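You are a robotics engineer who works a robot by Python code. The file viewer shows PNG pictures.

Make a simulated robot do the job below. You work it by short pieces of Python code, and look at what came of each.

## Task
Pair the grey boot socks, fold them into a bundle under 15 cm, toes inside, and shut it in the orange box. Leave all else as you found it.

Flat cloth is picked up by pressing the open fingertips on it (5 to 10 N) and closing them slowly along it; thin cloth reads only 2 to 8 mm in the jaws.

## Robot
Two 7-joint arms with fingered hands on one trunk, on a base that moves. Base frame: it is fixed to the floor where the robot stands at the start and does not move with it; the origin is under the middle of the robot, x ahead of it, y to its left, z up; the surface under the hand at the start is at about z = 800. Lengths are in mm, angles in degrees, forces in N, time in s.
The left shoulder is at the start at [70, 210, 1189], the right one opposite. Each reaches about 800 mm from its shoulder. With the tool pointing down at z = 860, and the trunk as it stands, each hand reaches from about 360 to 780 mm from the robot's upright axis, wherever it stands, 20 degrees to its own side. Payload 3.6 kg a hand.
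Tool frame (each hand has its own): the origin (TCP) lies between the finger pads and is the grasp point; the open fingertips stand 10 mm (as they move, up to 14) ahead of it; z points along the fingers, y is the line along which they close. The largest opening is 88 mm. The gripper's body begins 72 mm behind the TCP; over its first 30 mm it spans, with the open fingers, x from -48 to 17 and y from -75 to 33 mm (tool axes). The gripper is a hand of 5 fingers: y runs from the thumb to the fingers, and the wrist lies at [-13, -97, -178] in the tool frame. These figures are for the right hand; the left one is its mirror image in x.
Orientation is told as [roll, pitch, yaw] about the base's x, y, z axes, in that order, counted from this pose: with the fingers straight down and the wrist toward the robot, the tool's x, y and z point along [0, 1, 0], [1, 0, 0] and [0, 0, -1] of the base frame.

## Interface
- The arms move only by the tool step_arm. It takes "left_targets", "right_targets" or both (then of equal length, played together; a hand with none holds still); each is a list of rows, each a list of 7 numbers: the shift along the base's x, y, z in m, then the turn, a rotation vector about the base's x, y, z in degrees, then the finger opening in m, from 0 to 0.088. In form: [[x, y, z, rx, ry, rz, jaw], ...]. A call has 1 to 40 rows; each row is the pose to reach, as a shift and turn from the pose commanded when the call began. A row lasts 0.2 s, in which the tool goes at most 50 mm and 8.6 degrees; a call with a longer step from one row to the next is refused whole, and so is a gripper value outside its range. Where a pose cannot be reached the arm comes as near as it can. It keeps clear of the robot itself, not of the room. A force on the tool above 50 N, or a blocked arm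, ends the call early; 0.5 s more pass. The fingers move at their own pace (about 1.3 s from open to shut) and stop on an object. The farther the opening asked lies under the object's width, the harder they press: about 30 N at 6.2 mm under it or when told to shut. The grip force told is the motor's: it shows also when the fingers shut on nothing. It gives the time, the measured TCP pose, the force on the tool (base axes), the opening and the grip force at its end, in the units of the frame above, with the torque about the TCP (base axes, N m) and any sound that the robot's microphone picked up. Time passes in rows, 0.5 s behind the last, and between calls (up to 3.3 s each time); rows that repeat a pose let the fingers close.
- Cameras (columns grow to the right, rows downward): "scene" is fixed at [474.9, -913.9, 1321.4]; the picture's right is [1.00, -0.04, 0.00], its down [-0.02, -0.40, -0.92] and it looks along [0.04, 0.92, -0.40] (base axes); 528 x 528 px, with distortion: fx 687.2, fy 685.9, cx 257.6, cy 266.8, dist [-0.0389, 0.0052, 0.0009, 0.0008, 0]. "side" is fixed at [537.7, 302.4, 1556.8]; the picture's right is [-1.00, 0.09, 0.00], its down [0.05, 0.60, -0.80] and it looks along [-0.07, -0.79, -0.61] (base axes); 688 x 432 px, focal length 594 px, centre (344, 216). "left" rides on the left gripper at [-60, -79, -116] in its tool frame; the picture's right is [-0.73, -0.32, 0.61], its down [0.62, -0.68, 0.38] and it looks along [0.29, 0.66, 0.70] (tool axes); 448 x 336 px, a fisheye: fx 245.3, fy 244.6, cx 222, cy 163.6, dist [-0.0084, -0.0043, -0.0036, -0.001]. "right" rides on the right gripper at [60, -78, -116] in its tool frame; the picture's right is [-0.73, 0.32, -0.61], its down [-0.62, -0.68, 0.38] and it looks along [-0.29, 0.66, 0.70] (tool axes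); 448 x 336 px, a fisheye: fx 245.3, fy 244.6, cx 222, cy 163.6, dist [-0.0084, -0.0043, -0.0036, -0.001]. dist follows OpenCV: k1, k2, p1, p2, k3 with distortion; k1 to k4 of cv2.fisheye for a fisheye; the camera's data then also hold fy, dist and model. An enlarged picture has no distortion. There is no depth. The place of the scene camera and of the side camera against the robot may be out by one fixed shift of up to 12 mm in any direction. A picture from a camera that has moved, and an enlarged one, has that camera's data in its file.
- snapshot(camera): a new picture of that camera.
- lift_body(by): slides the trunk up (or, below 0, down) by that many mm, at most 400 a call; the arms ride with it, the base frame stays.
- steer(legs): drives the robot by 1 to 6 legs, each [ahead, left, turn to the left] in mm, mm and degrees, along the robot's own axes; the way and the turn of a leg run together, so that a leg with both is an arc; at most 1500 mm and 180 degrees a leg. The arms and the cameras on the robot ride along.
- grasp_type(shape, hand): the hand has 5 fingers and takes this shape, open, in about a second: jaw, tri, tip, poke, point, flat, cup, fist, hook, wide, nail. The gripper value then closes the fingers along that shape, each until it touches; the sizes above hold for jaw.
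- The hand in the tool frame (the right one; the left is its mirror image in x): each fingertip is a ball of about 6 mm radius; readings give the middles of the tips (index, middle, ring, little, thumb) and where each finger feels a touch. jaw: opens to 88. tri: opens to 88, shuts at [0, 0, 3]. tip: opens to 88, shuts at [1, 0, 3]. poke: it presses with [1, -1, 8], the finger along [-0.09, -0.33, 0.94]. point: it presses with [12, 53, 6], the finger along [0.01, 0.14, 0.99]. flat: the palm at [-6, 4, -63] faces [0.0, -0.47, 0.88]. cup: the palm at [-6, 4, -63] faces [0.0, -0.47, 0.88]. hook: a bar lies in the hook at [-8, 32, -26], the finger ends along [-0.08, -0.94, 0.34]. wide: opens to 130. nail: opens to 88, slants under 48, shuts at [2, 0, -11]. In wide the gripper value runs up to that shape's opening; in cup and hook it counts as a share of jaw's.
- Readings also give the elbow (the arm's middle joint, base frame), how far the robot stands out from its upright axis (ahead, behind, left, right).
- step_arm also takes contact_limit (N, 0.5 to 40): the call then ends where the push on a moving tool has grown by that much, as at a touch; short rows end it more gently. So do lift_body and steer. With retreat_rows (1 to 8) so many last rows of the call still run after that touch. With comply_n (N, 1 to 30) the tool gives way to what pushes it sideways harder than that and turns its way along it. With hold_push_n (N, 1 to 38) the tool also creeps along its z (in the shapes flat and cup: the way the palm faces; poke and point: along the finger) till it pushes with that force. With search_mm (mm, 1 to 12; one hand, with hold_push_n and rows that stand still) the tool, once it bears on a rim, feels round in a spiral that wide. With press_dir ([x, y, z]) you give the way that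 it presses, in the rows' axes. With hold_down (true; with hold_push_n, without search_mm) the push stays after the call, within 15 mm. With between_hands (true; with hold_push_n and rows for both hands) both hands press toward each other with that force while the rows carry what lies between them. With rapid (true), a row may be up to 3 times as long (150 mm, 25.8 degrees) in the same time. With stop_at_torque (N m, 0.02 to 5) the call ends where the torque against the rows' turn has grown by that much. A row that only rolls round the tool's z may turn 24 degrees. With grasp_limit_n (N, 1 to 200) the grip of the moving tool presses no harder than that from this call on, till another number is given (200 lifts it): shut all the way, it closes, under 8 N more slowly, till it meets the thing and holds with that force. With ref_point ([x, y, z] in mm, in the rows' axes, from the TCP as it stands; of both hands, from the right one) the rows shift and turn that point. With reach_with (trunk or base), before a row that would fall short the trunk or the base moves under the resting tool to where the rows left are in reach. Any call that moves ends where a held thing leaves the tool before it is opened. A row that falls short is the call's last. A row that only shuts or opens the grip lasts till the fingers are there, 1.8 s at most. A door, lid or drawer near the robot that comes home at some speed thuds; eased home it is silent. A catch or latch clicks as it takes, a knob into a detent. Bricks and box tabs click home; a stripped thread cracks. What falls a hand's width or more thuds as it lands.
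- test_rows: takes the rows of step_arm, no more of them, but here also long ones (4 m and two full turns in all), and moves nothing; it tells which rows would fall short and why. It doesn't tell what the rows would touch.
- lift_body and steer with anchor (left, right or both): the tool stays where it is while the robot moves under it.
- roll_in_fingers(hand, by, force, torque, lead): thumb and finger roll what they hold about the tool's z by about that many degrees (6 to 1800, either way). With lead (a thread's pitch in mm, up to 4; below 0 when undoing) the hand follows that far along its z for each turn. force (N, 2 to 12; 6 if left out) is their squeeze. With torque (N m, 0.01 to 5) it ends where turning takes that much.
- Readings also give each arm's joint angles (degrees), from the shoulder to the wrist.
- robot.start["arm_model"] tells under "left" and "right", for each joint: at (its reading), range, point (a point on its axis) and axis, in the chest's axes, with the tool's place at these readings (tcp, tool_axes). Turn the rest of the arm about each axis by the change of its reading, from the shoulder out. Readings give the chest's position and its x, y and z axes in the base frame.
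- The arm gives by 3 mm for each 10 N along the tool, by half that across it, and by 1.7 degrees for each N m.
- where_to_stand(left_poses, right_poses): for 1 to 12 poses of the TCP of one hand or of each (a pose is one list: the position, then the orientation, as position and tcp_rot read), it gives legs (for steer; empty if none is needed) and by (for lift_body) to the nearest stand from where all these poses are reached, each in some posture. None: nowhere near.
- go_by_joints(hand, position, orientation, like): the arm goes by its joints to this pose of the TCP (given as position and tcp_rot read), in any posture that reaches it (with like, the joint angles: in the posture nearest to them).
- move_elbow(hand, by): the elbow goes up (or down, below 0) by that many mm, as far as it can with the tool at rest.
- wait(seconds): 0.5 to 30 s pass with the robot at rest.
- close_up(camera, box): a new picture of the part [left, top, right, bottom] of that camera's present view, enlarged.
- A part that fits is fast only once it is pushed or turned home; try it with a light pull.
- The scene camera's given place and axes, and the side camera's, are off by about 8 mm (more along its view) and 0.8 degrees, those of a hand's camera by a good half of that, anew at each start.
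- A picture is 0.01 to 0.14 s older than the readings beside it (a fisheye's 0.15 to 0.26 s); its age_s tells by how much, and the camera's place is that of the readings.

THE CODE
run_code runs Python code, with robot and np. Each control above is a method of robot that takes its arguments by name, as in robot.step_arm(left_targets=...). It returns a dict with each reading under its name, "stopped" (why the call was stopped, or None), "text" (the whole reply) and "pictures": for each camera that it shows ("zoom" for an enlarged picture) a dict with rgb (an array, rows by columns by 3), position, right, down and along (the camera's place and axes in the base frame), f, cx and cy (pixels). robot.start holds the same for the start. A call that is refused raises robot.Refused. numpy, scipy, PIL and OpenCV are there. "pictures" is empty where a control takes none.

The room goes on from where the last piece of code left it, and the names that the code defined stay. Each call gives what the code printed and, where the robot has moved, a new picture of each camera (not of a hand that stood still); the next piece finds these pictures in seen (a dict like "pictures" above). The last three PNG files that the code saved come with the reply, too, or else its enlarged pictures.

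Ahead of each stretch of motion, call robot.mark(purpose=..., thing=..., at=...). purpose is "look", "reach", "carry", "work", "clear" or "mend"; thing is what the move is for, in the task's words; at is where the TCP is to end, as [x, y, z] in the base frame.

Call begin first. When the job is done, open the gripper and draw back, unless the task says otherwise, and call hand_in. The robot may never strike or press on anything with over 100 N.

Request:
begin()

```text
The code runs in /workdir/runs/start0.
time: 0.0
left_position: [569.2, -18.7, 1117.7]
left_tcp_rot: [0.1, 0.1, 0.0]
left_wrist_force: [0.5, 0.4, 1.3]
left_ft_torque: [-0.01, 0.01, -0.03]
left_opening: 87.6
left_gripper_force: 0.1
left_shape: jaw
left_fingertips: [[-5.1, 48.2, 2.3], [9.3, 50.3, 2.5], [22.6, 50.0, -0.2], [35.6, 47.8, -15.7], [0.4, -50.4, 0.8]]
left_joint angles: [108.3, 16.0, -94.1, 89.7, 71.8, -80.9, 75.9]
left_elbow: [359.9, 266.0, 1281.8]
right_position: [395.9, -412.4, 1121.7]
right_tcp_rot: [0.1, 0.0, 0.0]
right_wrist_force: [0.4, 1.0, 0.4]
right_ft_torque: [0.04, 0.01, -0.02]
right_opening: 87.8
right_gripper_force: 0.1
right_shape: jaw
right_fingertips: [[4.9, 49.0, 1.9], [-8.4, 50.0, 3.3], [-23.1, 49.6, 0.5], [-36.1, 47.9, -14.9], [0.1, -49.5, 1.6]]
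right_joint angles: [35.9, 119.2, -29.5, 124.8, 100.9, -49.8, 23.2]
right_elbow: [11.4, -485.8, 1315.8]
trunk travel left (down, up): [-725.0, 215.0]
robot x, y, heading: [-3.5, -0.2, 0.0]
stands out: [632.0, 267.0, 326.0, 559.0]
chest position: [2.4, -1.5, 1188.6]
chest axes: [[1.0, 0.0, -0.0022], [0.0, 1.0, 0.0015], [0.0022, -0.0015, 1.0]]
at 0 s; pictures: scene, right, left, side
```

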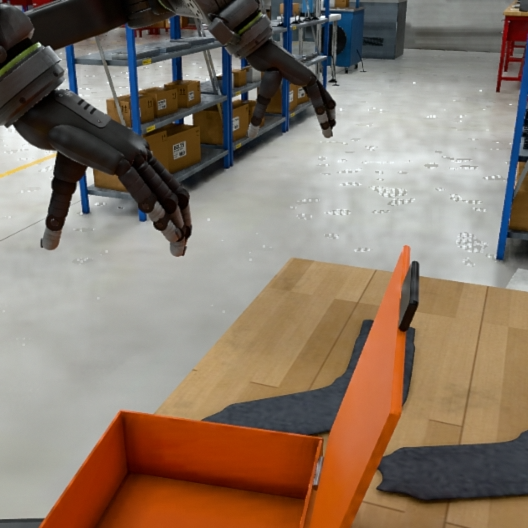

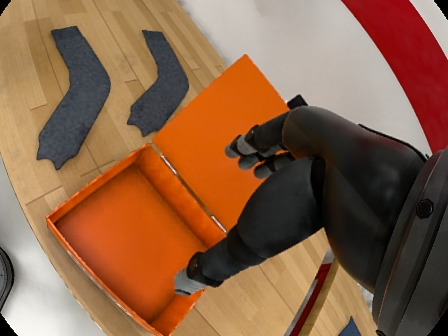

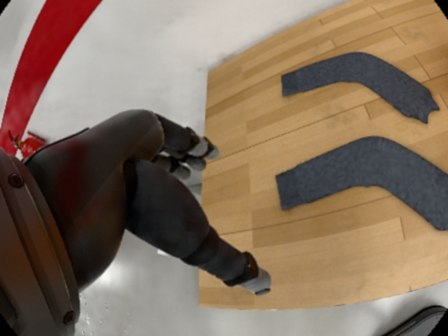

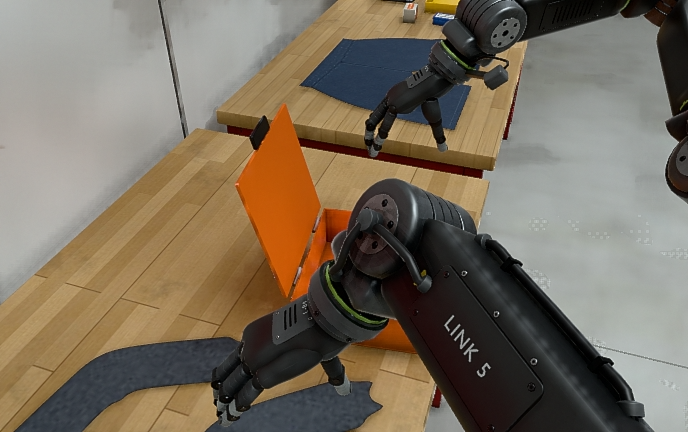

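```python
import numpy as np, cv2
from PIL import Image
print(robot.start.keys())
for k,v in robot.start['pictures'].items():
    print(k, {kk:(vv if kk!='rgb' else vv.shape) for kk,vv in v.items()})
print(robot.start['arm_model'])
print([m for m in dir(robot) if not m.startswith('_')])
P0=robot.start['pictures']
for k in ['left','right']:
    Image.fromarray(P0[k]['rgb']).resize((1344,1008),Image.LANCZOS).save(f's_{k}.png')
Image.fromarray(P0['scene']['rgb']).resize((1056,1056),Image.LANCZOS).save(f's_scene.png')
```

```text
dict_keys(['stopped', 'text', 'time', 'left_position', 'left_tcp_rot', 'left_wrist_force', 'left_ft_torque', 'left_opening', 'left_gripper_force', 'left_shape', 'left_fingertips', 'left_joint angles', 'left_elbow', 'right_position', 'right_tcp_rot', 'right_wrist_force', 'right_ft_torque', 'right_opening', 'right_gripper_force', 'right_shape', 'right_fingertips', 'right_joint angles', 'right_elbow', 'trunk travel left (down, up)', 'robot x, y, heading', 'stands out', 'chest position', 'chest axes', 'pictures', 'arm_model'])
scene {'position': array([ 474.9, -913.9, 1321.4]), 'right': array([ 0.999 , -0.0446,  0.    ]), 'down': array([-0.0179, -0.4009, -0.916 ]), 'along': array([ 0.0408,  0.915 , -0.4013]), 'f': 687.2, 'cx': 257.6, 'cy': 266.8, 'fy': 685.9, 'dist': array([-0.0389,  0.0052,  0.0009,  0.0008,  0.    ]), 'model': 'radial', 'age_s': 0.08, 'rgb': (528, 528, 3)}
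right {'position': array([ 316.6, -352.7, 1238.6]), 'right': array([ 0.3238, -0.7267,  0.6059]), 'down': array([-0.6811, -0.6235, -0.3838]), 'along': array([ 0.6567, -0.2883, -0.6969]), 'f': 245.3, 'cx': 222.0, 'cy': 163.6, 'fy': 244.6, 'dist': array([-0.0084, -0.0043, -0.0036, -0.001 ]), 'model': 'fisheye', 'age_s': 0.198, 'rgb': (336, 448, 3)}
left {'position': array([ 490.7,  -78.5, 1234.2]), 'right': array([-0.3236, -0.7253, -0.6076]), 'down': array([-0.6824,  0.6238, -0.3811]), 'along': array([ 0.6555,  0.2913, -0.6968]), 'f': 245.3, 'cx': 222.0, 'cy': 163.6, 'fy': 244.6, 'dist': array([-0.0084, -0.0043, -0.0036, -0.001 ]), 'model': 'fisheye', 'age_s': 0.202, 'rgb': (336, 448, 3)}
side {'position': array([ 537.7,  302.4, 1556.8]), 'right': array([-0.9964,  0.0853,  0.    ]), 'down': array([ 0.0517,  0.6034, -0.7957]), 'along': array([-0.0679, -0.7928, -0.6056]), 'f': 593.5, 'cx': 344.0, 'cy': 216.0, 'age_s': 0.104, 'rgb': (432, 688, 3)}
{'left': {'at': [108.26, 15.96, -94.12, 89.66, 71.77, -80.89, 75.86], 'range': [[-66.0, 170.0], [-23.0, 147.0], [-147.0, 147.0], [2.0, 144.0], [-164.0, 164.0], [-81.0, 81.0], [-172.0, 172.0]], 'point': [[67.4, 144.1, 0.1], [67.4, 212.0, 0.0], [151.4, 237.4, 27.9], [355.5, 268.6, 93.5], [408.9, 187.6, 104.3], [466.0, -2.0, 108.6], [499.2, -2.1, 64.7]], 'axis': [[0.0, -1.0, 0.0015], [-0.3155, 0.0014, 0.9489], [-0.9124, -0.2754, -0.3029], [0.2959, 0.0677, -0.9528], [-0.2884, 0.9573, -0.0215], [-0.7724, -0.2458, -0.5856], [-0.6044, 0.0012, 0.7967]], 'slides': [False, False, False, False, False, False, False], 'tcp': [563.5, -14.9, -68.9], 'tool_axes': [[-0.0005, 1.0, -0.0019], [1.0, 0.0005, 0.0033], [0.0033, -0.0019, -1.0]]}, 'right': {'at': [35.94, 119.16, -29.53, 124.77, 100.92, -49.8, 23.19], 'range': [[-66.0, 170.0], [-23.0, 147.0],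 [-147.0, 147.0], [2.0, 144.0], [-164.0, 164.0], [-81.0, 81.0], [-172.0, 172.0]], 'point': [[67.4, -140.6, 0.5], [67.4, -208.6, 0.6], [41.0, -288.9, 37.0], [7.3, -483.3, 126.6], [104.8, -480.1, 130.4], [292.8, -420.6, 112.6], [326.0, -420.7, 68.7]], 'axis': [[0.0, -1.0, 0.0015], [-0.8084, -0.0009, -0.5887], [-0.2868, -0.8727, 0.3951], [-0.0489, 0.4252, 0.9038], [0.9495, 0.3006, -0.0901], [0.3136, -0.9188, 0.2398], [0.6047, -0.0015, -0.7965]], 'slides': [False, False, False, False, False, False, False], 'tcp': [390.3, -408.3, -64.9], 'tool_axes': [[0.0, 1.0, -0.0018], [1.0, 0.0, 0.0036], [0.0036, -0.0018, -1.0]]}}
['Refused', 'start']
at 0 s; pictures: s_left.png, s_right.png, s_scene.png
```

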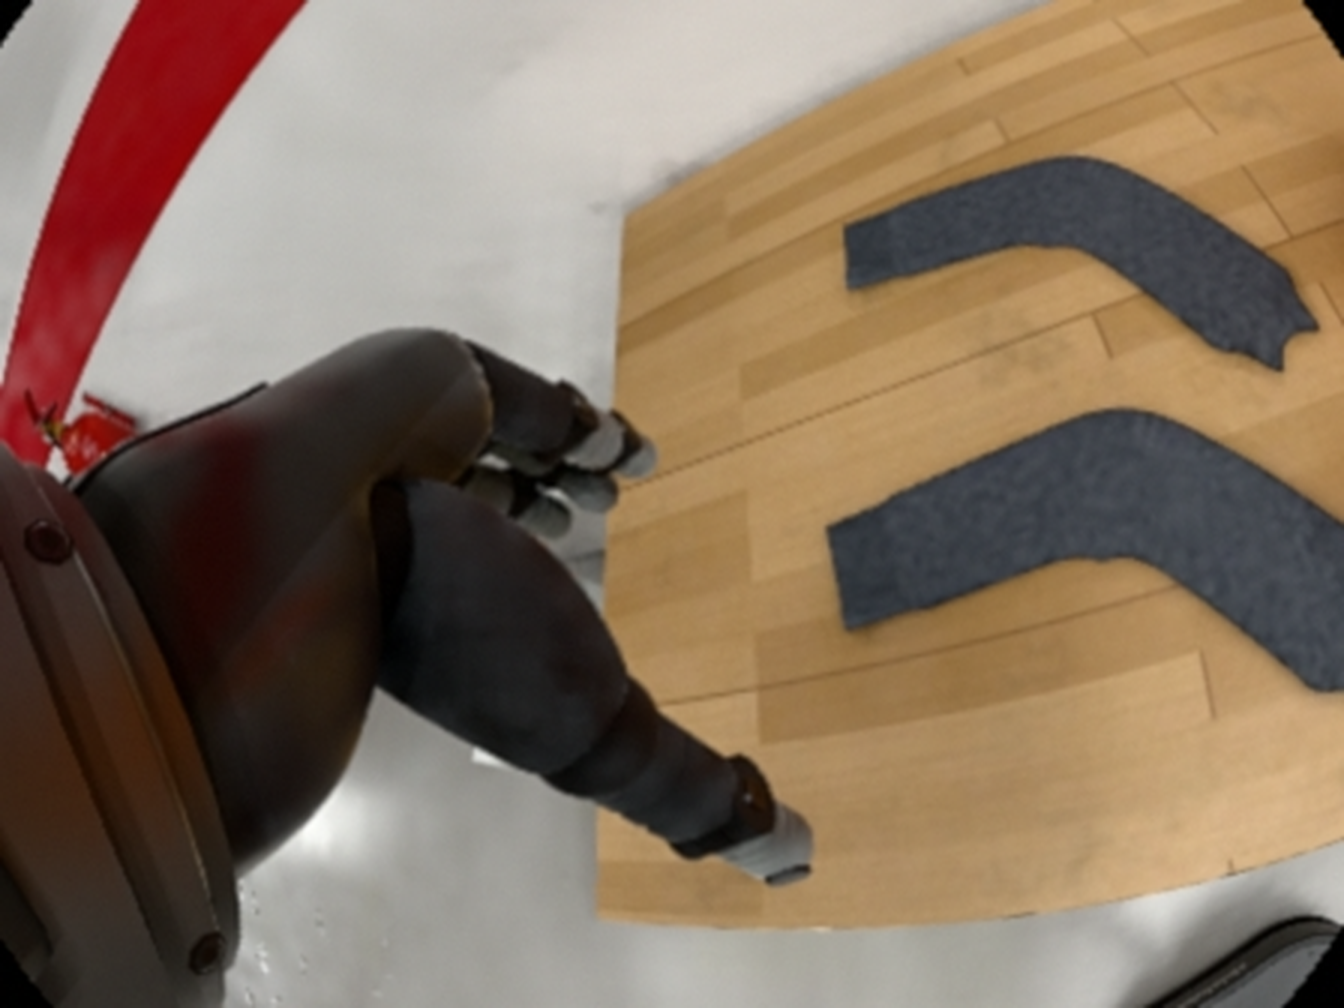

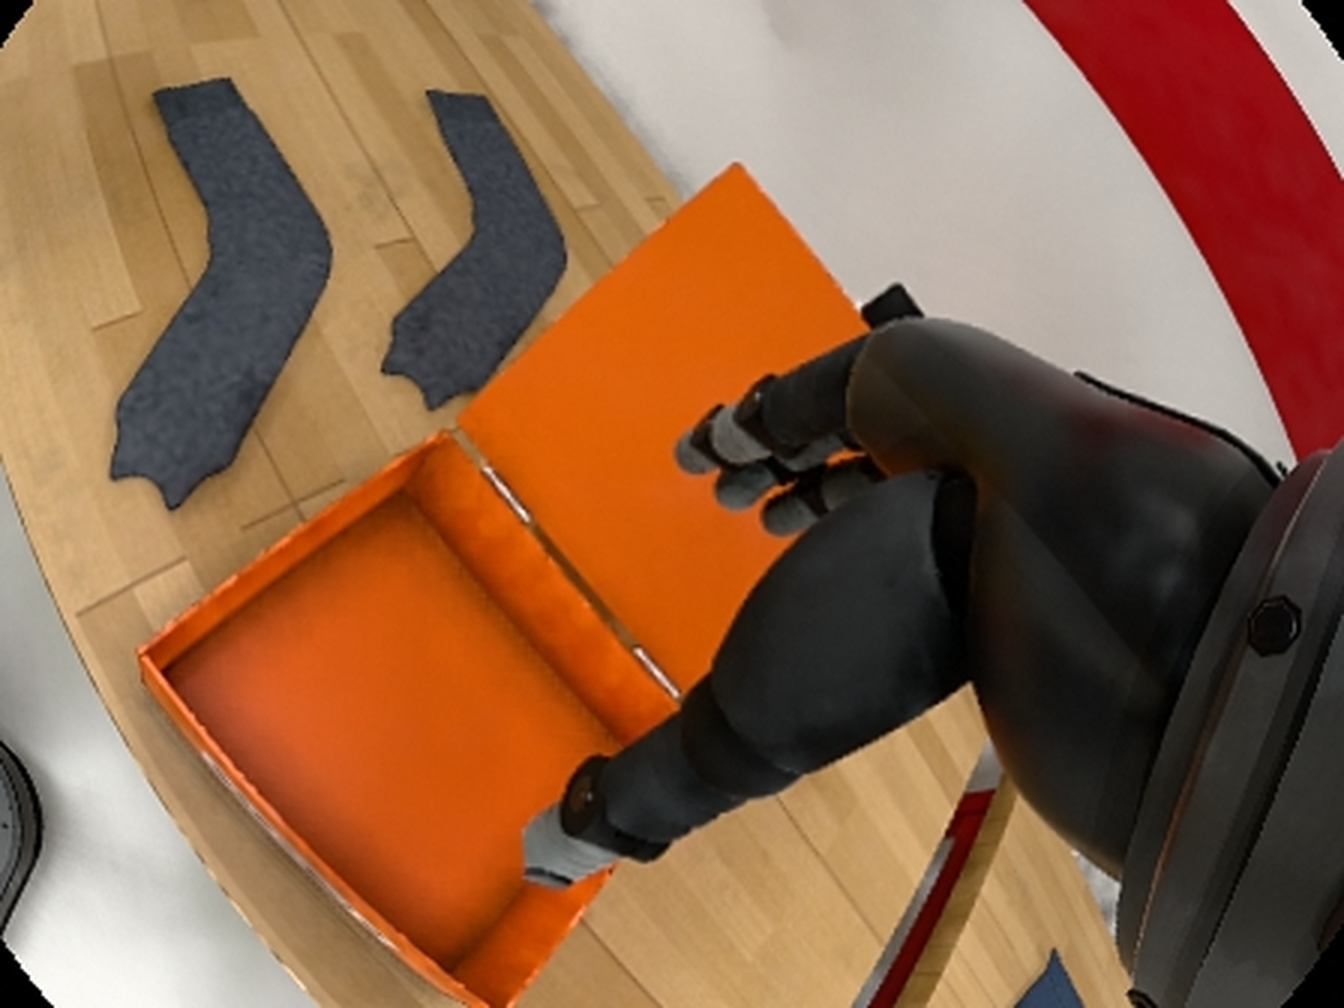

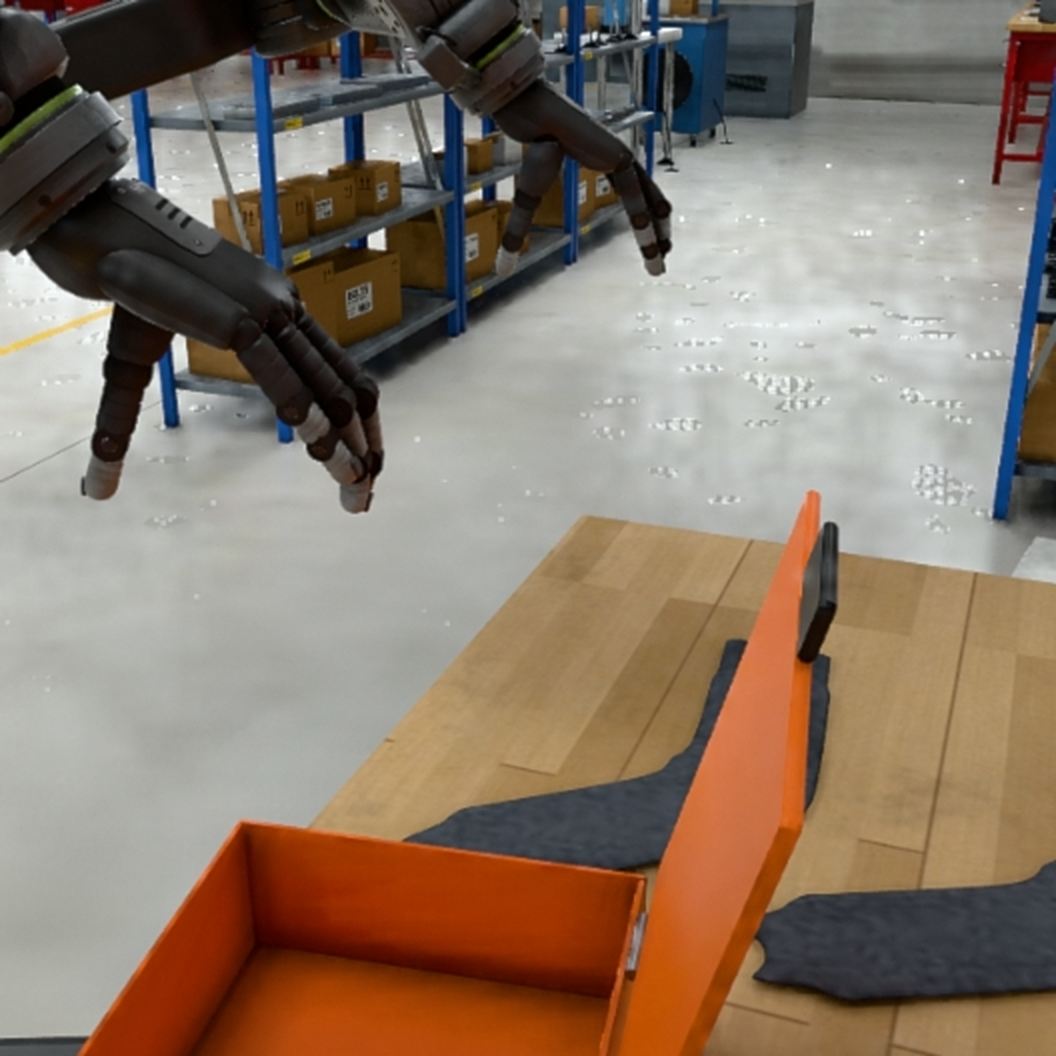

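```python
def proj(c,P):
    P=np.asarray(P,float); d=P-np.asarray(c['position'])
    x=d@c['right']; y=d@c['down']; z=d@c['along']
    m=c.get('model'); f=c['f']; fy=c.get('fy',f)
    if m=='fisheye':
        r=np.hypot(x,y); th=np.arctan2(r,z); k=c['dist']
        td=th*(1+k[0]*th**2+k[1]*th**4+k[2]*th**6+k[3]*th**8)
        s=td/np.maximum(r,1e-9)
        u=c['cx']+f*x*s; v=c['cy']+fy*y*s
        bad=th>1.45
    else:
        zz=np.where(z>1e-6,z,1e-6); a=x/zz; b=y/zz
        bad=z<=0
        if m=='radial':
            k=c['dist']; r2=a*a+b*b; g=1+k[0]*r2+k[1]*r2**2+k[4]*r2**3
            bad=bad|(r2>1.5)
            a,b=a*g+2*k[2]*a*b+k[3]*(r2+2*a*a), b*g+k[2]*(r2+2*b*b)+2*k[3]*a*b
        u=c['cx']+f*a; v=c['cy']+fy*b
    u=np.where(bad,-1e4,u); v=np.where(bad,-1e4,v)
    return np.stack([u,v],-1)
def ray(c,u,v):
    m=c.get('model'); f=c['f']; fy=c.get('fy',f)
    a=(u-c['cx'])/f; b=(v-c['cy'])/fy
    if m=='fisheye':
        td=np.hypot(a,b); th=td; k=c['dist']
        for _ in range(20): th=td/(1+k[0]*th**2+k[1]*th**4+k[2]*th**6+k[3]*th**8)
        s=np.sin(th)/max(td,1e-9); d=np.array([a*s,b*s,np.cos(th)])
    else:
        if m=='radial':
            p=cv2.undistortPoints(np.array([[[u,v]]],float),np.array([[f,0,c['cx']],[0,fy,c['cy']],[0,0,1]]),np.array(c['dist']))[0,0]; a,b=p
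        d=np.array([a,b,1.]); d/=np.linalg.norm(d)
    return d[0]*np.array(c['right'])+d[1]*np.array(c['down'])+d[2]*np.array(c['along'])
def hit(c,u,v,z=800):
    d=ray(c,u,v); p=np.array(c['position']); return p+d*(z-p[2])/d[2]
def tri(obs):
    A=np.zeros((3,3)); b=np.zeros(3)
    for c,u,v in obs:
        d=ray(c,u,v); M=np.eye(3)-np.outer(d,d); A+=M; b+=M@np.array(c['position'])
    p=np.linalg.solve(A,b)
    res=[np.linalg.norm(np.cross(p-np.array(c['position']),ray(c,u,v))) for c,u,v in obs]
    return p.round(1),np.round(res,1)
def topmap(c,z=800,xr=(300,1000),yr=(-600,400),s=1.0,grid=50,name=None):
    # picture: up = +x, left = +y
    xs=np.arange(xr[1],xr[0],-1/s); ys=np.arange(yr[1],yr[0],-1/s)
    X,Y=np.meshgrid(xs,ys,indexing='ij')
    uv=proj(c,np.stack([X,Y,np.full_like(X,z)],-1)).astype(np.float32)
    im=cv2.remap(np.ascontiguousarray(c['rgb']),uv[...,0],uv[...,1],cv2.INTER_CUBIC)
    if grid:
        ov=im.copy()
        for x in np.arange(np.ceil(xr[0]/grid)*grid,xr[1],grid):
            r=int((xr[1]-x)*s); cv2.line(ov,(0,r),(im.shape[1],r),(255,255,255),1); cv2.putText(im,str(int(x)),(2,r-2),0,0.4,(0,255,0),1);cv2.putText(ov,str(int(x)),(2,r-2),0,0.4,(0,255,0),1)
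        for y in np.arange(np.ceil(yr[0]/grid)*grid,yr[1],grid):
            q=int((yr[1]-y)*s); cv2.line(ov,(q,0),(q,im.shape[0]),(255,255,255),1); cv2.putText(im,str(int(y)),(q+2,12),0,0.4,(0,255,0),1); cv2.putText(ov,str(int(y)),(q+2,12),0,0.4,(0,255,0),1)
        im=cv2.addWeighted(im,0.7,ov,0.3,0)
    if name: Image.fromarray(im).save(name)
    return im
for k in ['left','right','side']:
    topmap(P0[k],xr=(300,1100),yr=(-650,450),s=1.1,name=f'm_{k}.png')
```

```text
at 0 s; pictures: m_left.png, m_right.png, m_side.png
```

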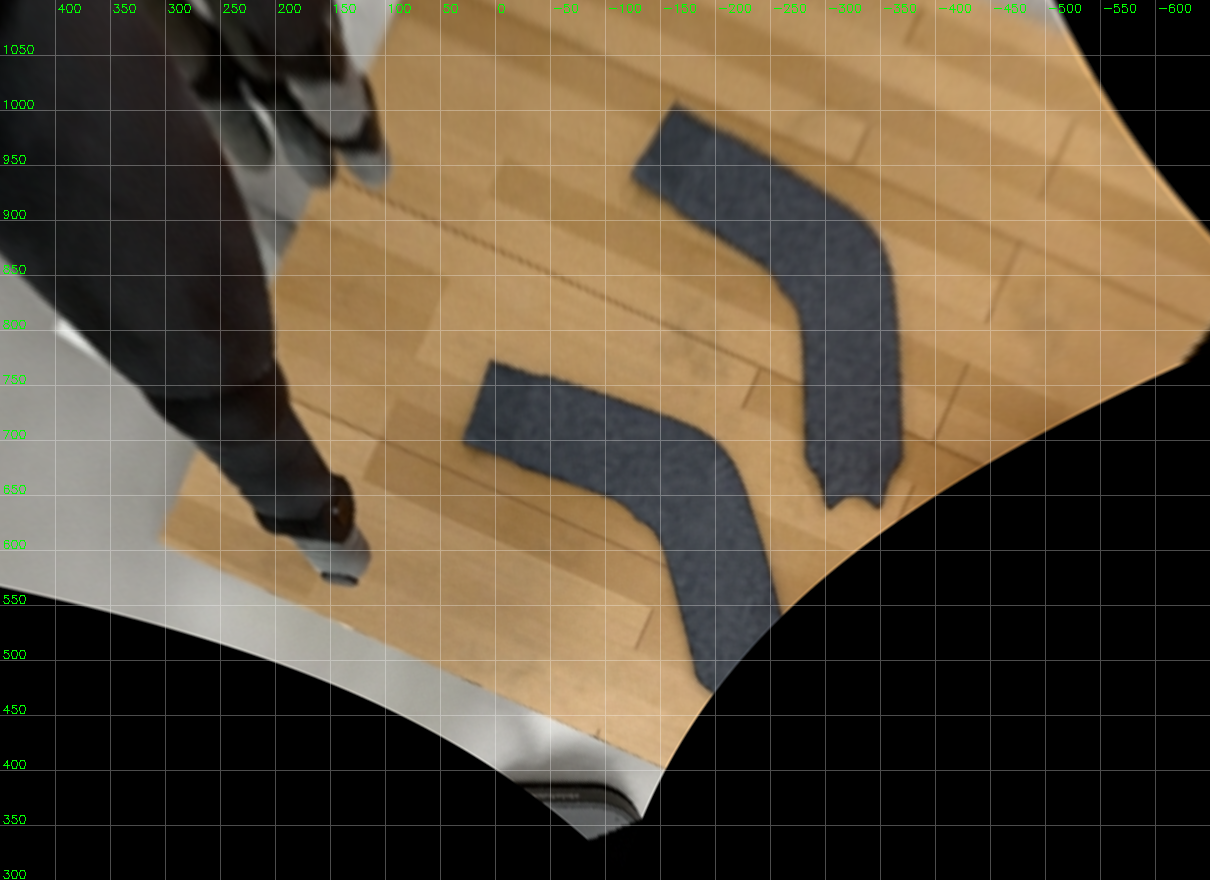

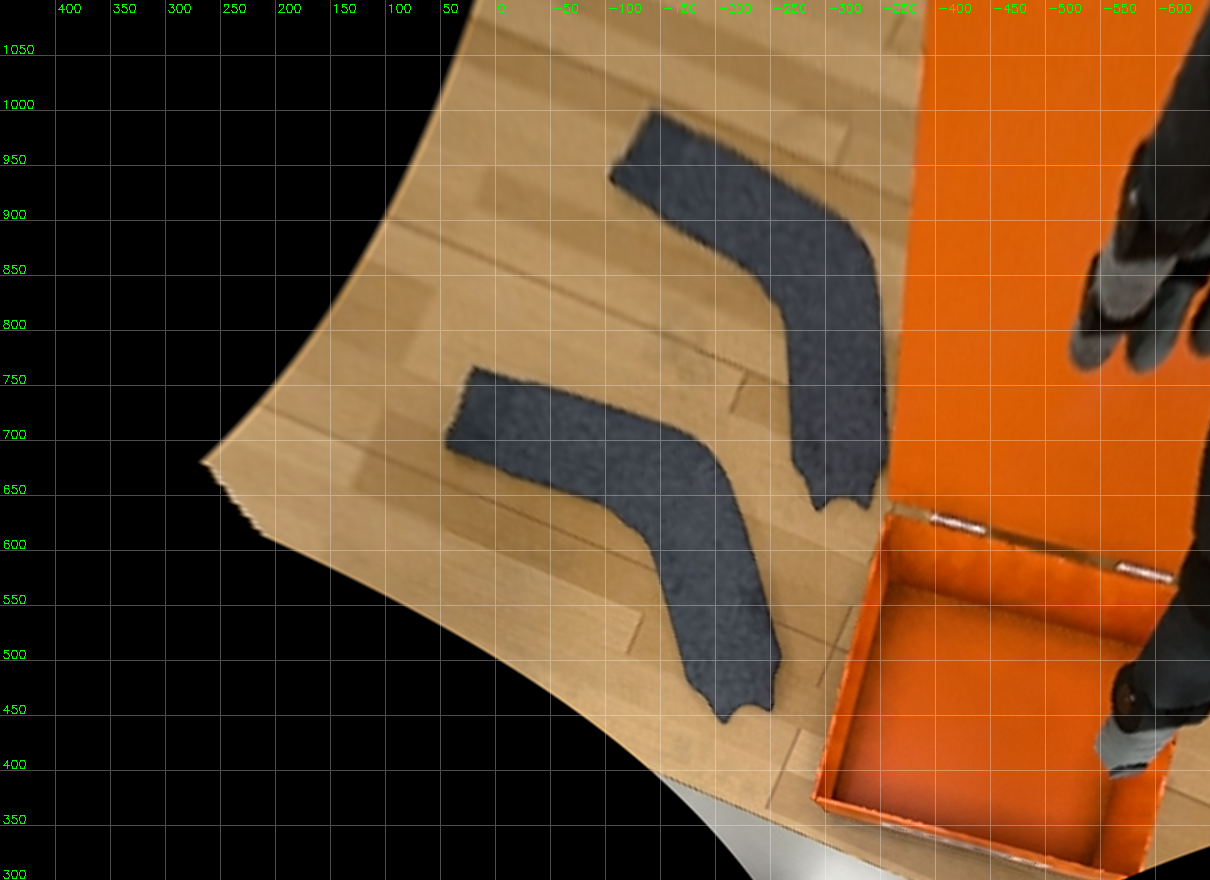

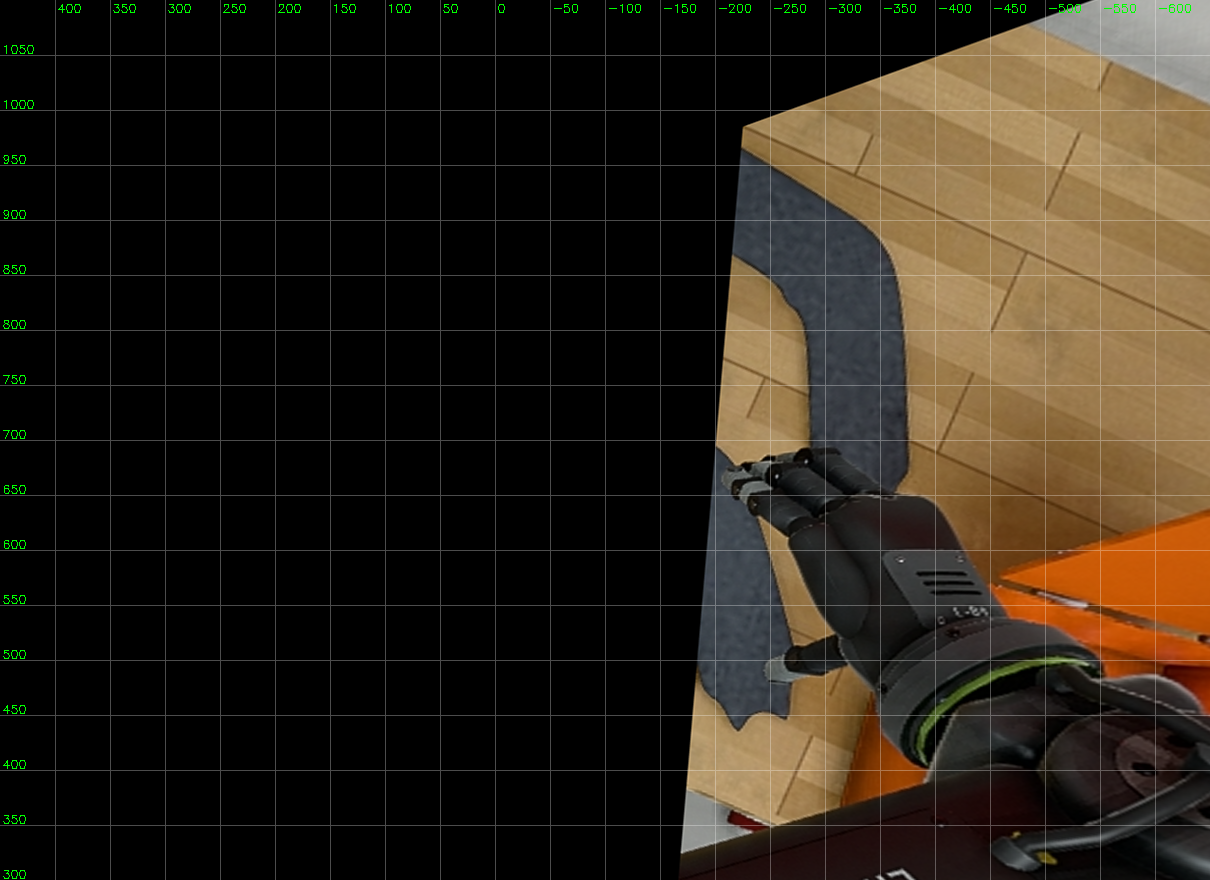

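```python
r=robot.close_up(camera='scene',box=[180,300,528,528]); z1=r['pictures']['zoom']; print({k:v for k,v in z1.items() if k!='rgb'}, z1['rgb'].shape)
r=robot.close_up(camera='right',box=[20,10,210,180]); z2=r['pictures']['zoom']; print({k:v for k,v in z2.items() if k!='rgb'}, z2['rgb'].shape)
r=robot.close_up(camera='side',box=[200,80,460,380]); z3=r['pictures']['zoom']; print({k:v for k,v in z3.items() if k!='rgb'}, z3['rgb'].shape)
```

```text
{'position': array([ 474.9, -913.9, 1321.4]), 'right': array([ 0.999 , -0.0446,  0.    ]), 'down': array([-0.0179, -0.4009, -0.916 ]), 'along': array([ 0.0408,  0.915 , -0.4013]), 'f': 1033.6, 'cx': 117.3, 'cy': 114.1, 'age_s': 0.08} (528, 528, 3)
{'position': array([ 316.6, -352.7, 1238.6]), 'right': array([ 0.3238, -0.7267,  0.6059]), 'down': array([-0.6811, -0.6235, -0.3838]), 'along': array([ 0.6567, -0.2883, -0.6969]), 'f': 328.3, 'cx': 463.8, 'cy': 386.0, 'age_s': 0.198} (448, 448, 3)
{'position': array([ 537.7,  302.4, 1556.8]), 'right': array([-0.9964,  0.0853,  0.    ]), 'down': array([ 0.0517,  0.6034, -0.7957]), 'along': array([-0.0679, -0.7928, -0.6056]), 'f': 854.6, 'cx': 364.2, 'cy': 195.8, 'age_s': 0.104} (432, 688, 3)
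at 0 s; pictures: 002_zoom.png, 003_zoom.png, 004_zoom.png
```

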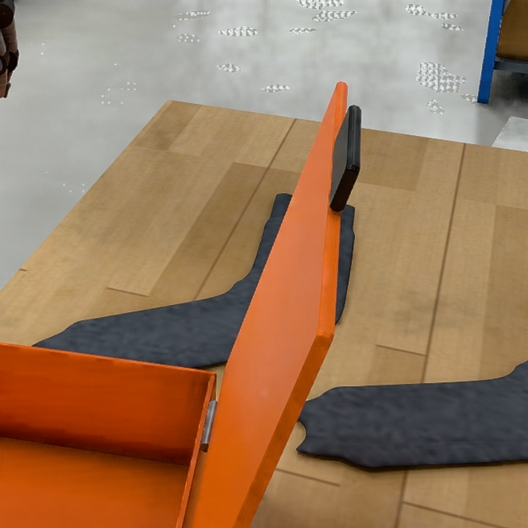

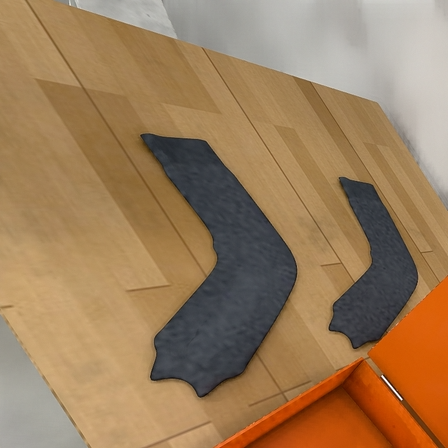

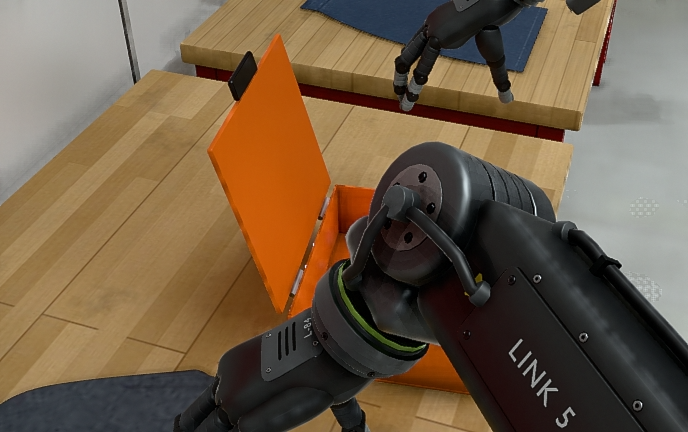

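```python
R_,S_,D_,L_=P0['right'],P0['scene'],P0['side'],P0['left']
def r3(u,v): return (R_,(u+.5)/3-.5,(v+.5)/3-.5)
def l3(u,v): return (L_,(u+.5)/3-.5,(v+.5)/3-.5)
def s2(u,v): return (S_,(u+.5)/2-.5,(v+.5)/2-.5)
print('rim near-left',tri([r3(140,655),s2(243,823)]))
print('rim far-left',tri([r3(447,430),s2(645,876)]))
print('floor near-left',tri([r3(165,668),s2(256,946)]))
print('floor far-left',tri([r3(405,487),s2(608,997)]))
print('lid top-left',tri([r3(737,162),s2(810,492),(z3,211,152)]))
print('lid top-right',tri([s2(788,826),(z3,279,35)]))
print('tab left top',tri([r3(900,285),s2(830,522),(z3,229,84)]))
print('tab right top',tri([s2(828,603),(z3,249,52)]))
print('table corner',tri([l3(598,917),s2(584,516)]))
print('sockB toe tips',tri([l3(1280,370),r3(383,370),s2(757,937)]),tri([l3(1319,328),r3(431,409),s2(755,978)]))
print('sockA cuff',tri([l3(848,630),r3(153,94),s2(728,641)]),tri([l3(828,526),r3(231,78),s2(830,657)]))
print('sockB cuff',tri([l3(848,290),r3(428,90)]),tri([l3(845,226),r3(487,97)]))
print('plank',tri([l3(1202,652),r3(140,312),s2(558,775)]), tri([l3(1214,718),r3(92,329),s2(500,764)]))
for k in ['right','scene']:
    topmap(P0[k],z=870,xr=(250,800),yr=(-700,-150),s=1.6,name=f'm_{k}.png')
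topmap(P0['scene'],xr=(300,1100),yr=(-650,450),s=1.1,name=f'm_scene0.png');
```

```text
rim near-left (array([ 359.7, -304.1,  890.1]), array([2.4, 2.4]))
rim far-left (array([ 566.1, -357.2,  890.4]), array([2.2, 2.2]))
floor near-left (array([ 367.3, -311.3,  816.2]), array([8.3, 8.3]))
floor far-left (array([ 553.6, -361.3,  820.9]), array([7.8, 7.8]))
lid top-left (array([ 625.3, -371.9, 1102.3]), array([1. , 1.2, 0.9]))
lid top-right (array([ 560.5, -611.7, 1101.6]), array([1.1, 1.1]))
tab left top (array([ 609.7, -458.2, 1124.9]), array([0.9, 0.9, 1.1]))
tab right top (array([ 591.2, -526.5, 1125.4]), array([0.7, 0.7]))
table corner (array([599.5, 292.9, 811.7]), array([5.7, 5.7]))
sockB toe tips (array([ 638.1, -298.2,  801.1]), array([4. , 5.6, 3. ])) (array([ 631.9, -341.2,  809.2]), array([3.2, 2.5, 3.6]))
sockA cuff (array([684. ,  27. , 815.5]), array([6. , 4.9, 1.7])) (array([758.2,   3.1, 813.2]), array([5.5, 5.1, 1.9]))
sockB cuff (array([ 909.6, -118.6,  825.2]), array([3.1, 3.1])) (array([ 972.4, -157. ,  822.8]), array([3.9, 3.9]))
plank (array([ 539.6, -140. ,  806.5]), array([5. , 3.6, 2.2])) (array([ 504.1, -125.3,  806.8]), array([6. , 2.3, 4.8]))
at 0 s; pictures: m_right.png, m_scene.png, m_scene0.png
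```

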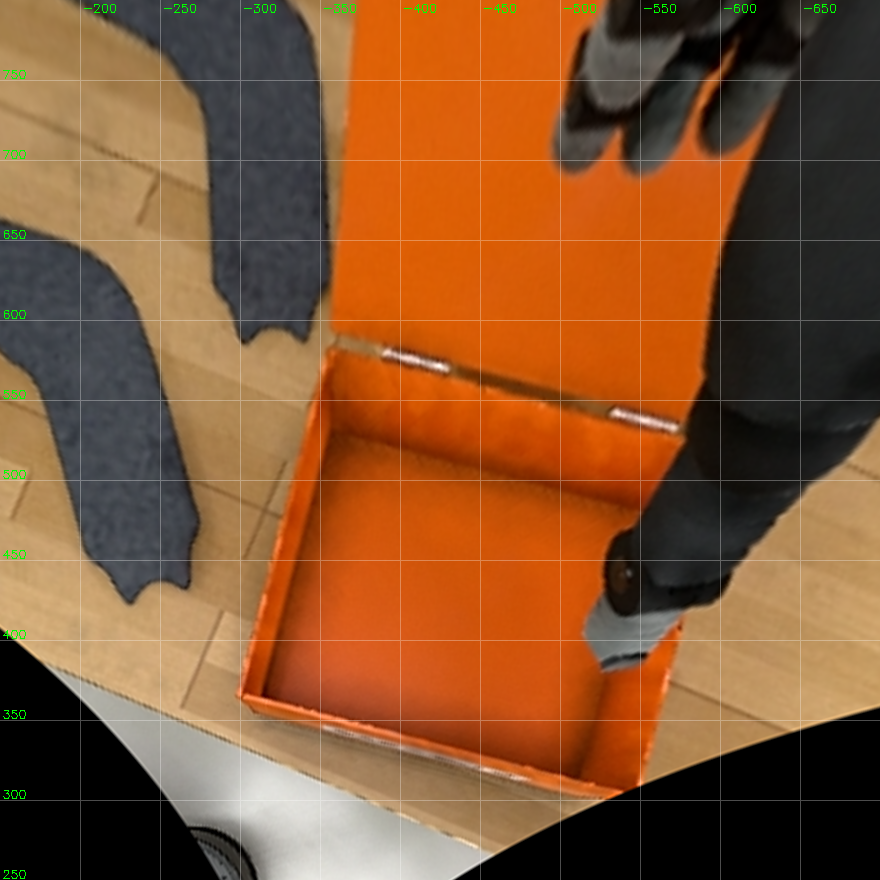

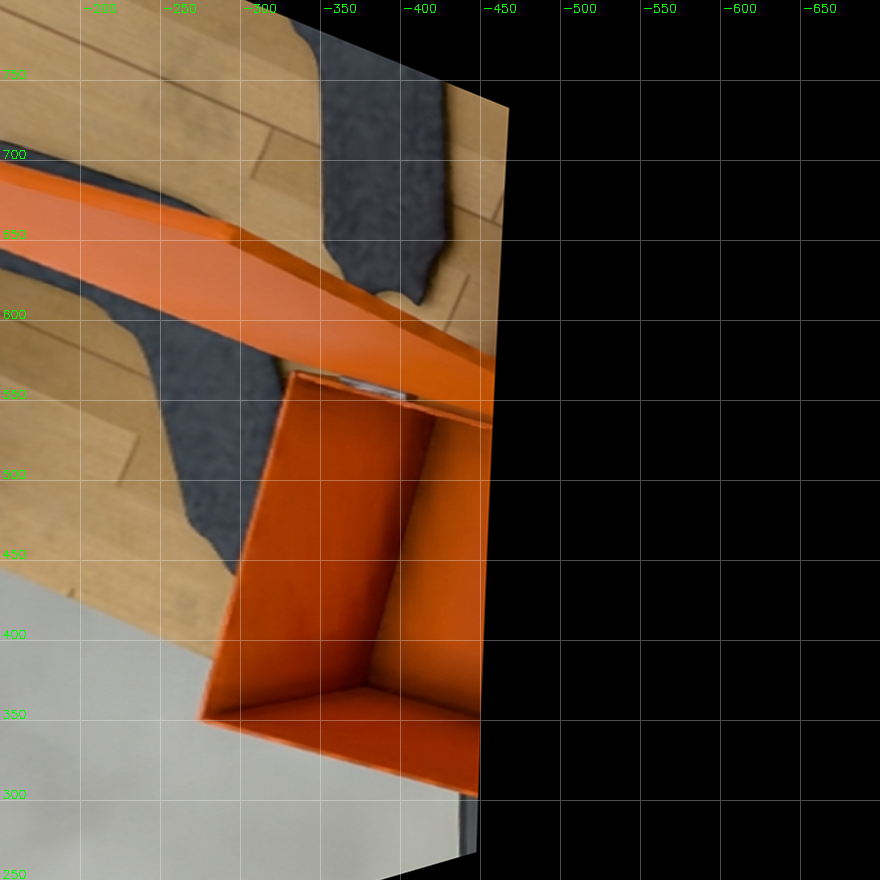

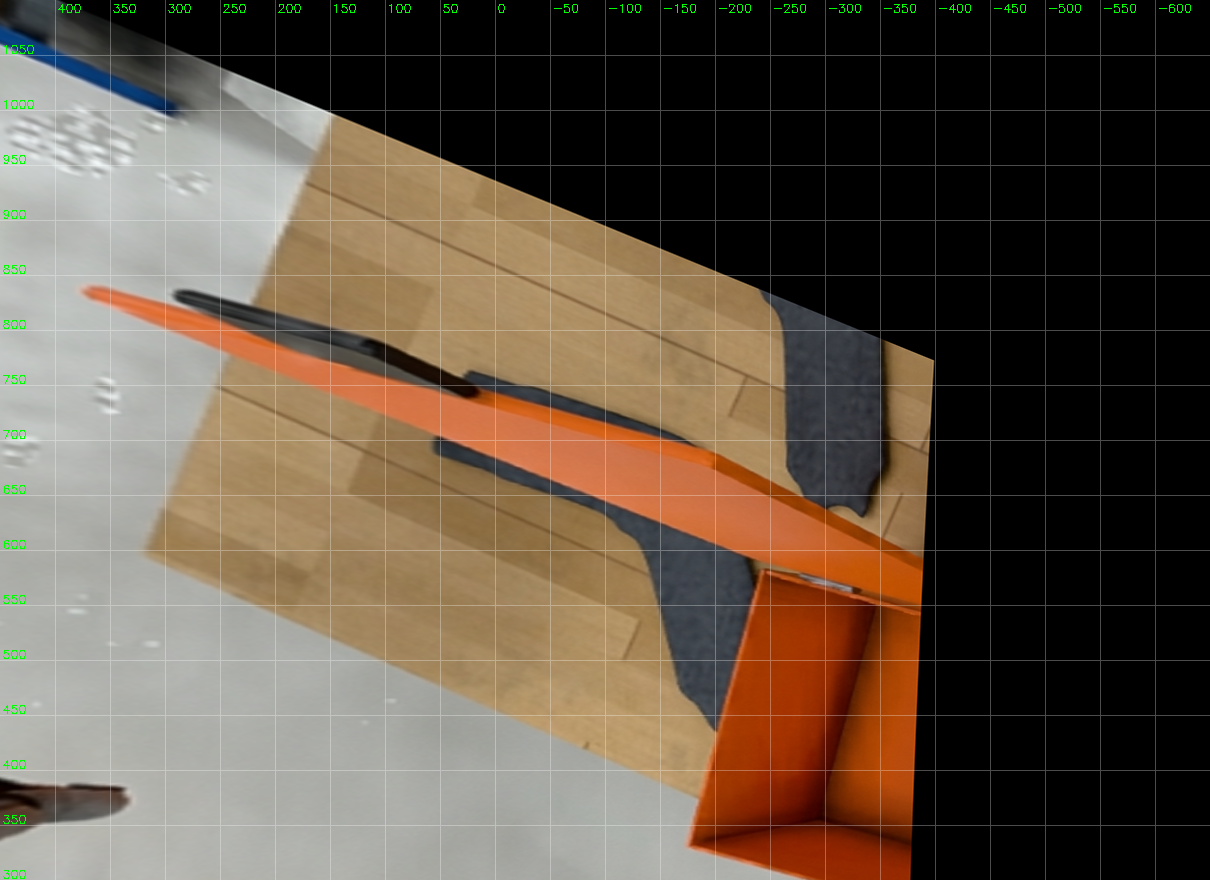

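```python
from scipy.optimize import least_squares
from scipy.spatial.transform import Rotation as Rot
# align the table maps of the cameras by dense matching, then bundle-adjust
def gray(im): return cv2.cvtColor(im,cv2.COLOR_RGB2GRAY).astype(np.float32)
XR=(300,1100);YR=(-650,450)
maps={k:topmap(P0[k],z=803,xr=XR,yr=YR,s=1,grid=0) for k in P0}
feat={'corner':(603,305),'Acuff1':(697,38),'Acuff2':(767,14),'Bcuff1':(940,-112),'Bcuff2':(1002,-152),'Btoe1':(637,-298),'Btoe2':(637,-344),'Atoe':(445,-230),
      'plank':(530,-128),'plank2':(748,-228),'plank3':(965,-325),'Ain':(628,-125),'Bin':(835,-258),'plank4':(420,-275),'plank5':(690,-400)}
vis={'corner':['left','scene'],'Acuff1':['left','right','scene'],'Acuff2':['left','right'],'Bcuff1':['left','right'],'Bcuff2':['left','right'],'Btoe1':['left','right'],'Btoe2':['left','right','scene'],
     'Atoe':['right','side'],'plank':['left','right','scene'],'plank2':['left','right','scene','side'],'plank3':['left','right','side'],'Ain':['left','right','scene'],'Bin':['left','right','side'],'plank4':['right','side'],'plank5':['left','side','scene']}
obsl=[]
def hp(im):
    g=gray(im); return g-cv2.GaussianBlur(g,(0,0),8)
H={k:hp(m) for k,m in maps.items()}
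for n,(x,y) in feat.items():
    ref=vis[n][0]; r0=int(XR[1]-x); c0=int(YR[1]-y); w=26; sr=28
    T=H[ref][r0-w:r0+w+1,c0-w:c0+w+1]
    obsl.append((n,ref,proj(P0[ref],[x,y,803])))
    for k in vis[n][1:]:
        I=H[k][r0-w-sr:r0+w+1+sr,c0-w-sr:c0+w+1+sr]
        m=cv2.matchTemplate(I,T,cv2.TM_CCOEFF_NORMED); _,mx,_,loc=cv2.minMaxLoc(m)
        dx=-(loc[1]-sr); dy=-(loc[0]-sr)
        print(n,ref,k,round(mx,2),dx,dy)
        if mx>0.6: obsl.append((n,k,proj(P0[k],[x+dx,y+dy,803])))
```

```text
corner left scene 0.67 -16 5
Acuff1 left right 0.87 -5 14
Acuff1 left scene 0.47 -6 22
Acuff2 left right 0.96 -7 14
Bcuff1 left right 0.82 -3 17
Bcuff2 left right 0.95 -6 18
Btoe1 left right 0.93 -2 9
Btoe2 left right 0.45 -2 9
Btoe2 left scene 0.39 -7 7
Atoe right side 0.91 -5 -10
plank left right 0.95 -6 6
plank left scene 0.96 -10 6
plank2 left right 0.95 -5 10
plank2 left scene 0.91 -7 7
plank2 left side 0.59 -8 -4
plank3 left right 0.95 -5 14
plank3 left side 0.68 -6 -3
Ain left right 0.95 -6 8
Ain left scene 0.68 -10 9
Bin left right 0.93 -4 12
Bin left side 0.83 -9 -4
plank4 right side 0.79 -5 -8
plank5 left side 0.59 -8 -4
plank5 left scene 0.2 -10 -2
at 0 s; pictures: none, as the robot has not moved
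```

```python
def corr_cam(c,p,hand=None):
    Rm=Rot.from_rotvec(np.radians(p[3:6])).as_matrix()
    B=np.stack([c['right'],c['down'],c['along']],1)   # corrections in the camera's own axes
    c2=dict(c); c2['position']=np.array(c['position'])+B@p[:3]
    B2=B@Rm; c2['right'],c2['down'],c2['along']=B2[:,0],B2[:,1],B2[:,2]
    return c2
def o(t): return np.array([t[1],t[2]])
free={'rimNL':[('right',o(r3(140,655))),('scene',o(s2(243,823)))],
      'rimFL':[('right',o(r3(447,430))),('scene',o(s2(645,876)))],
      'lidTL':[('right',o(r3(737,162))),('scene',o(s2(810,492))),('side',proj(D_,hit(z3,211,152,1100)))],
      'lidTR':[('scene',o(s2(788,826))),('side',proj(D_,hit(z3,279,35,1100)))],
      'tabL':[('right',o(r3(900,285))),('scene',o(s2(830,522))),('side',proj(D_,hit(z3,229,84,1100)))],
      'tabR':[('scene',o(s2(828,603))),('side',proj(D_,hit(z3,249,52,1100)))]}
# fingertips as known points
def tool_R(rot):
    return Rot.from_euler('xyz',rot,degrees=True).as_matrix()@np.array([[0,1,0],[1,0,0],[0,0,-1.]]).T
st=robot.start
def tips(st,h): return np.array(st[h+'_position'])+np.array(st[h+'_fingertips'])@tool_R(st[h+'_tcp_rot']).T
known=[('scene',tips(st,'right')[4],o(s2(100,486))),('scene',tips(st,'left')[4],o(s2(505,268)))]
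for k,Pw,uv in known: print(proj(P0[k],Pw),uv)
cams=['left','right','scene','side']; names=sorted({n for n,_,_ in obsl}); fn=list(free)
def unpack(v):
    cp={k:v[6*i:6*i+6] for i,k in enumerate(cams)}; zt=v[24]
    pts={n:np.array([v[25+2*i],v[26+2*i],zt+(3 if n[0] in 'AB' else 0)]) for i,n in enumerate(names)}
    b=25+2*len(names)
    for i,n in enumerate(fn): pts[n]=v[b+3*i:b+3*i+3]
    return cp,zt,pts
def resid(v):
    cp,zt,pts=unpack(v); C={k:corr_cam(P0[k],cp[k]) for k in cams}; r=[]
    for n,k,uv in obsl: r+=list((proj(C[k],pts[n])-uv)/0.6)
    for n in fn:
        for k,uv in free[n]: r+=list((proj(C[k],pts[n])-uv)/1.5)
    for k,Pw,uv in known: r+=list((proj(C[k],Pw)-uv)/2)
    for k in cams:
        s=(2.7,0.27) if k in('left','right') else (7,0.5)
        r+=list(cp[k][:3]/s[0])+list(cp[k][3:]/s[1])
    r.append((zt-800)/10)
    return np.array(r)
v0=np.r_[np.zeros(24),802,np.array([feat[n] for n in names]).ravel(),np.array([tri([(P0[k],*uv) for k,uv in free[n]])[0] for n in fn]).ravel()]
sol=least_squares(resid,v0,loss='soft_l1'); CP,ZT,PTS=unpack(sol.x)
print('zt',ZT,'cost',sol.cost)
for k in cams: print(k,CP[k].round(2))
for n in fn: print(n,PTS[n].round(1))
def fix(c,k): return corr_cam(c,CP[k])
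ims=[topmap(fix(P0[k],k),z=ZT+2,xr=(380,1050),yr=(-450,120),s=1.5) for k in ['left','right']]
Image.fromarray(np.hstack(ims)).save('m.png')
```

```text
[ 64.53316357 248.43490068] [ 49.75 242.75]
[260.59020841 135.99807182] [252.25 133.75]
zt 802.6894362077948 cost 9.892445752357068
left [-0.3   0.39 -0.41 -0.25 -0.11 -0.37]
right [ 0.04 -0.67  2.8  -0.31  0.66  0.28]
scene [8.33 5.62 1.99 0.16 0.15 0.1 ]
side [-4.2  -0.01 -1.15 -0.17 -0.33 -0.16]
rimNL [ 367.4 -306.2  886.9]
rimFL [ 573.6 -362.1  888.3]
lidTL [ 634.9 -376.  1098.2]
lidTR [ 570.4 -613.5 1097.5]
tabL [ 618.7 -463.6 1121.5]
tabR [ 601.  -528.5 1121.3]
at 0 s; pictures: m.png
```

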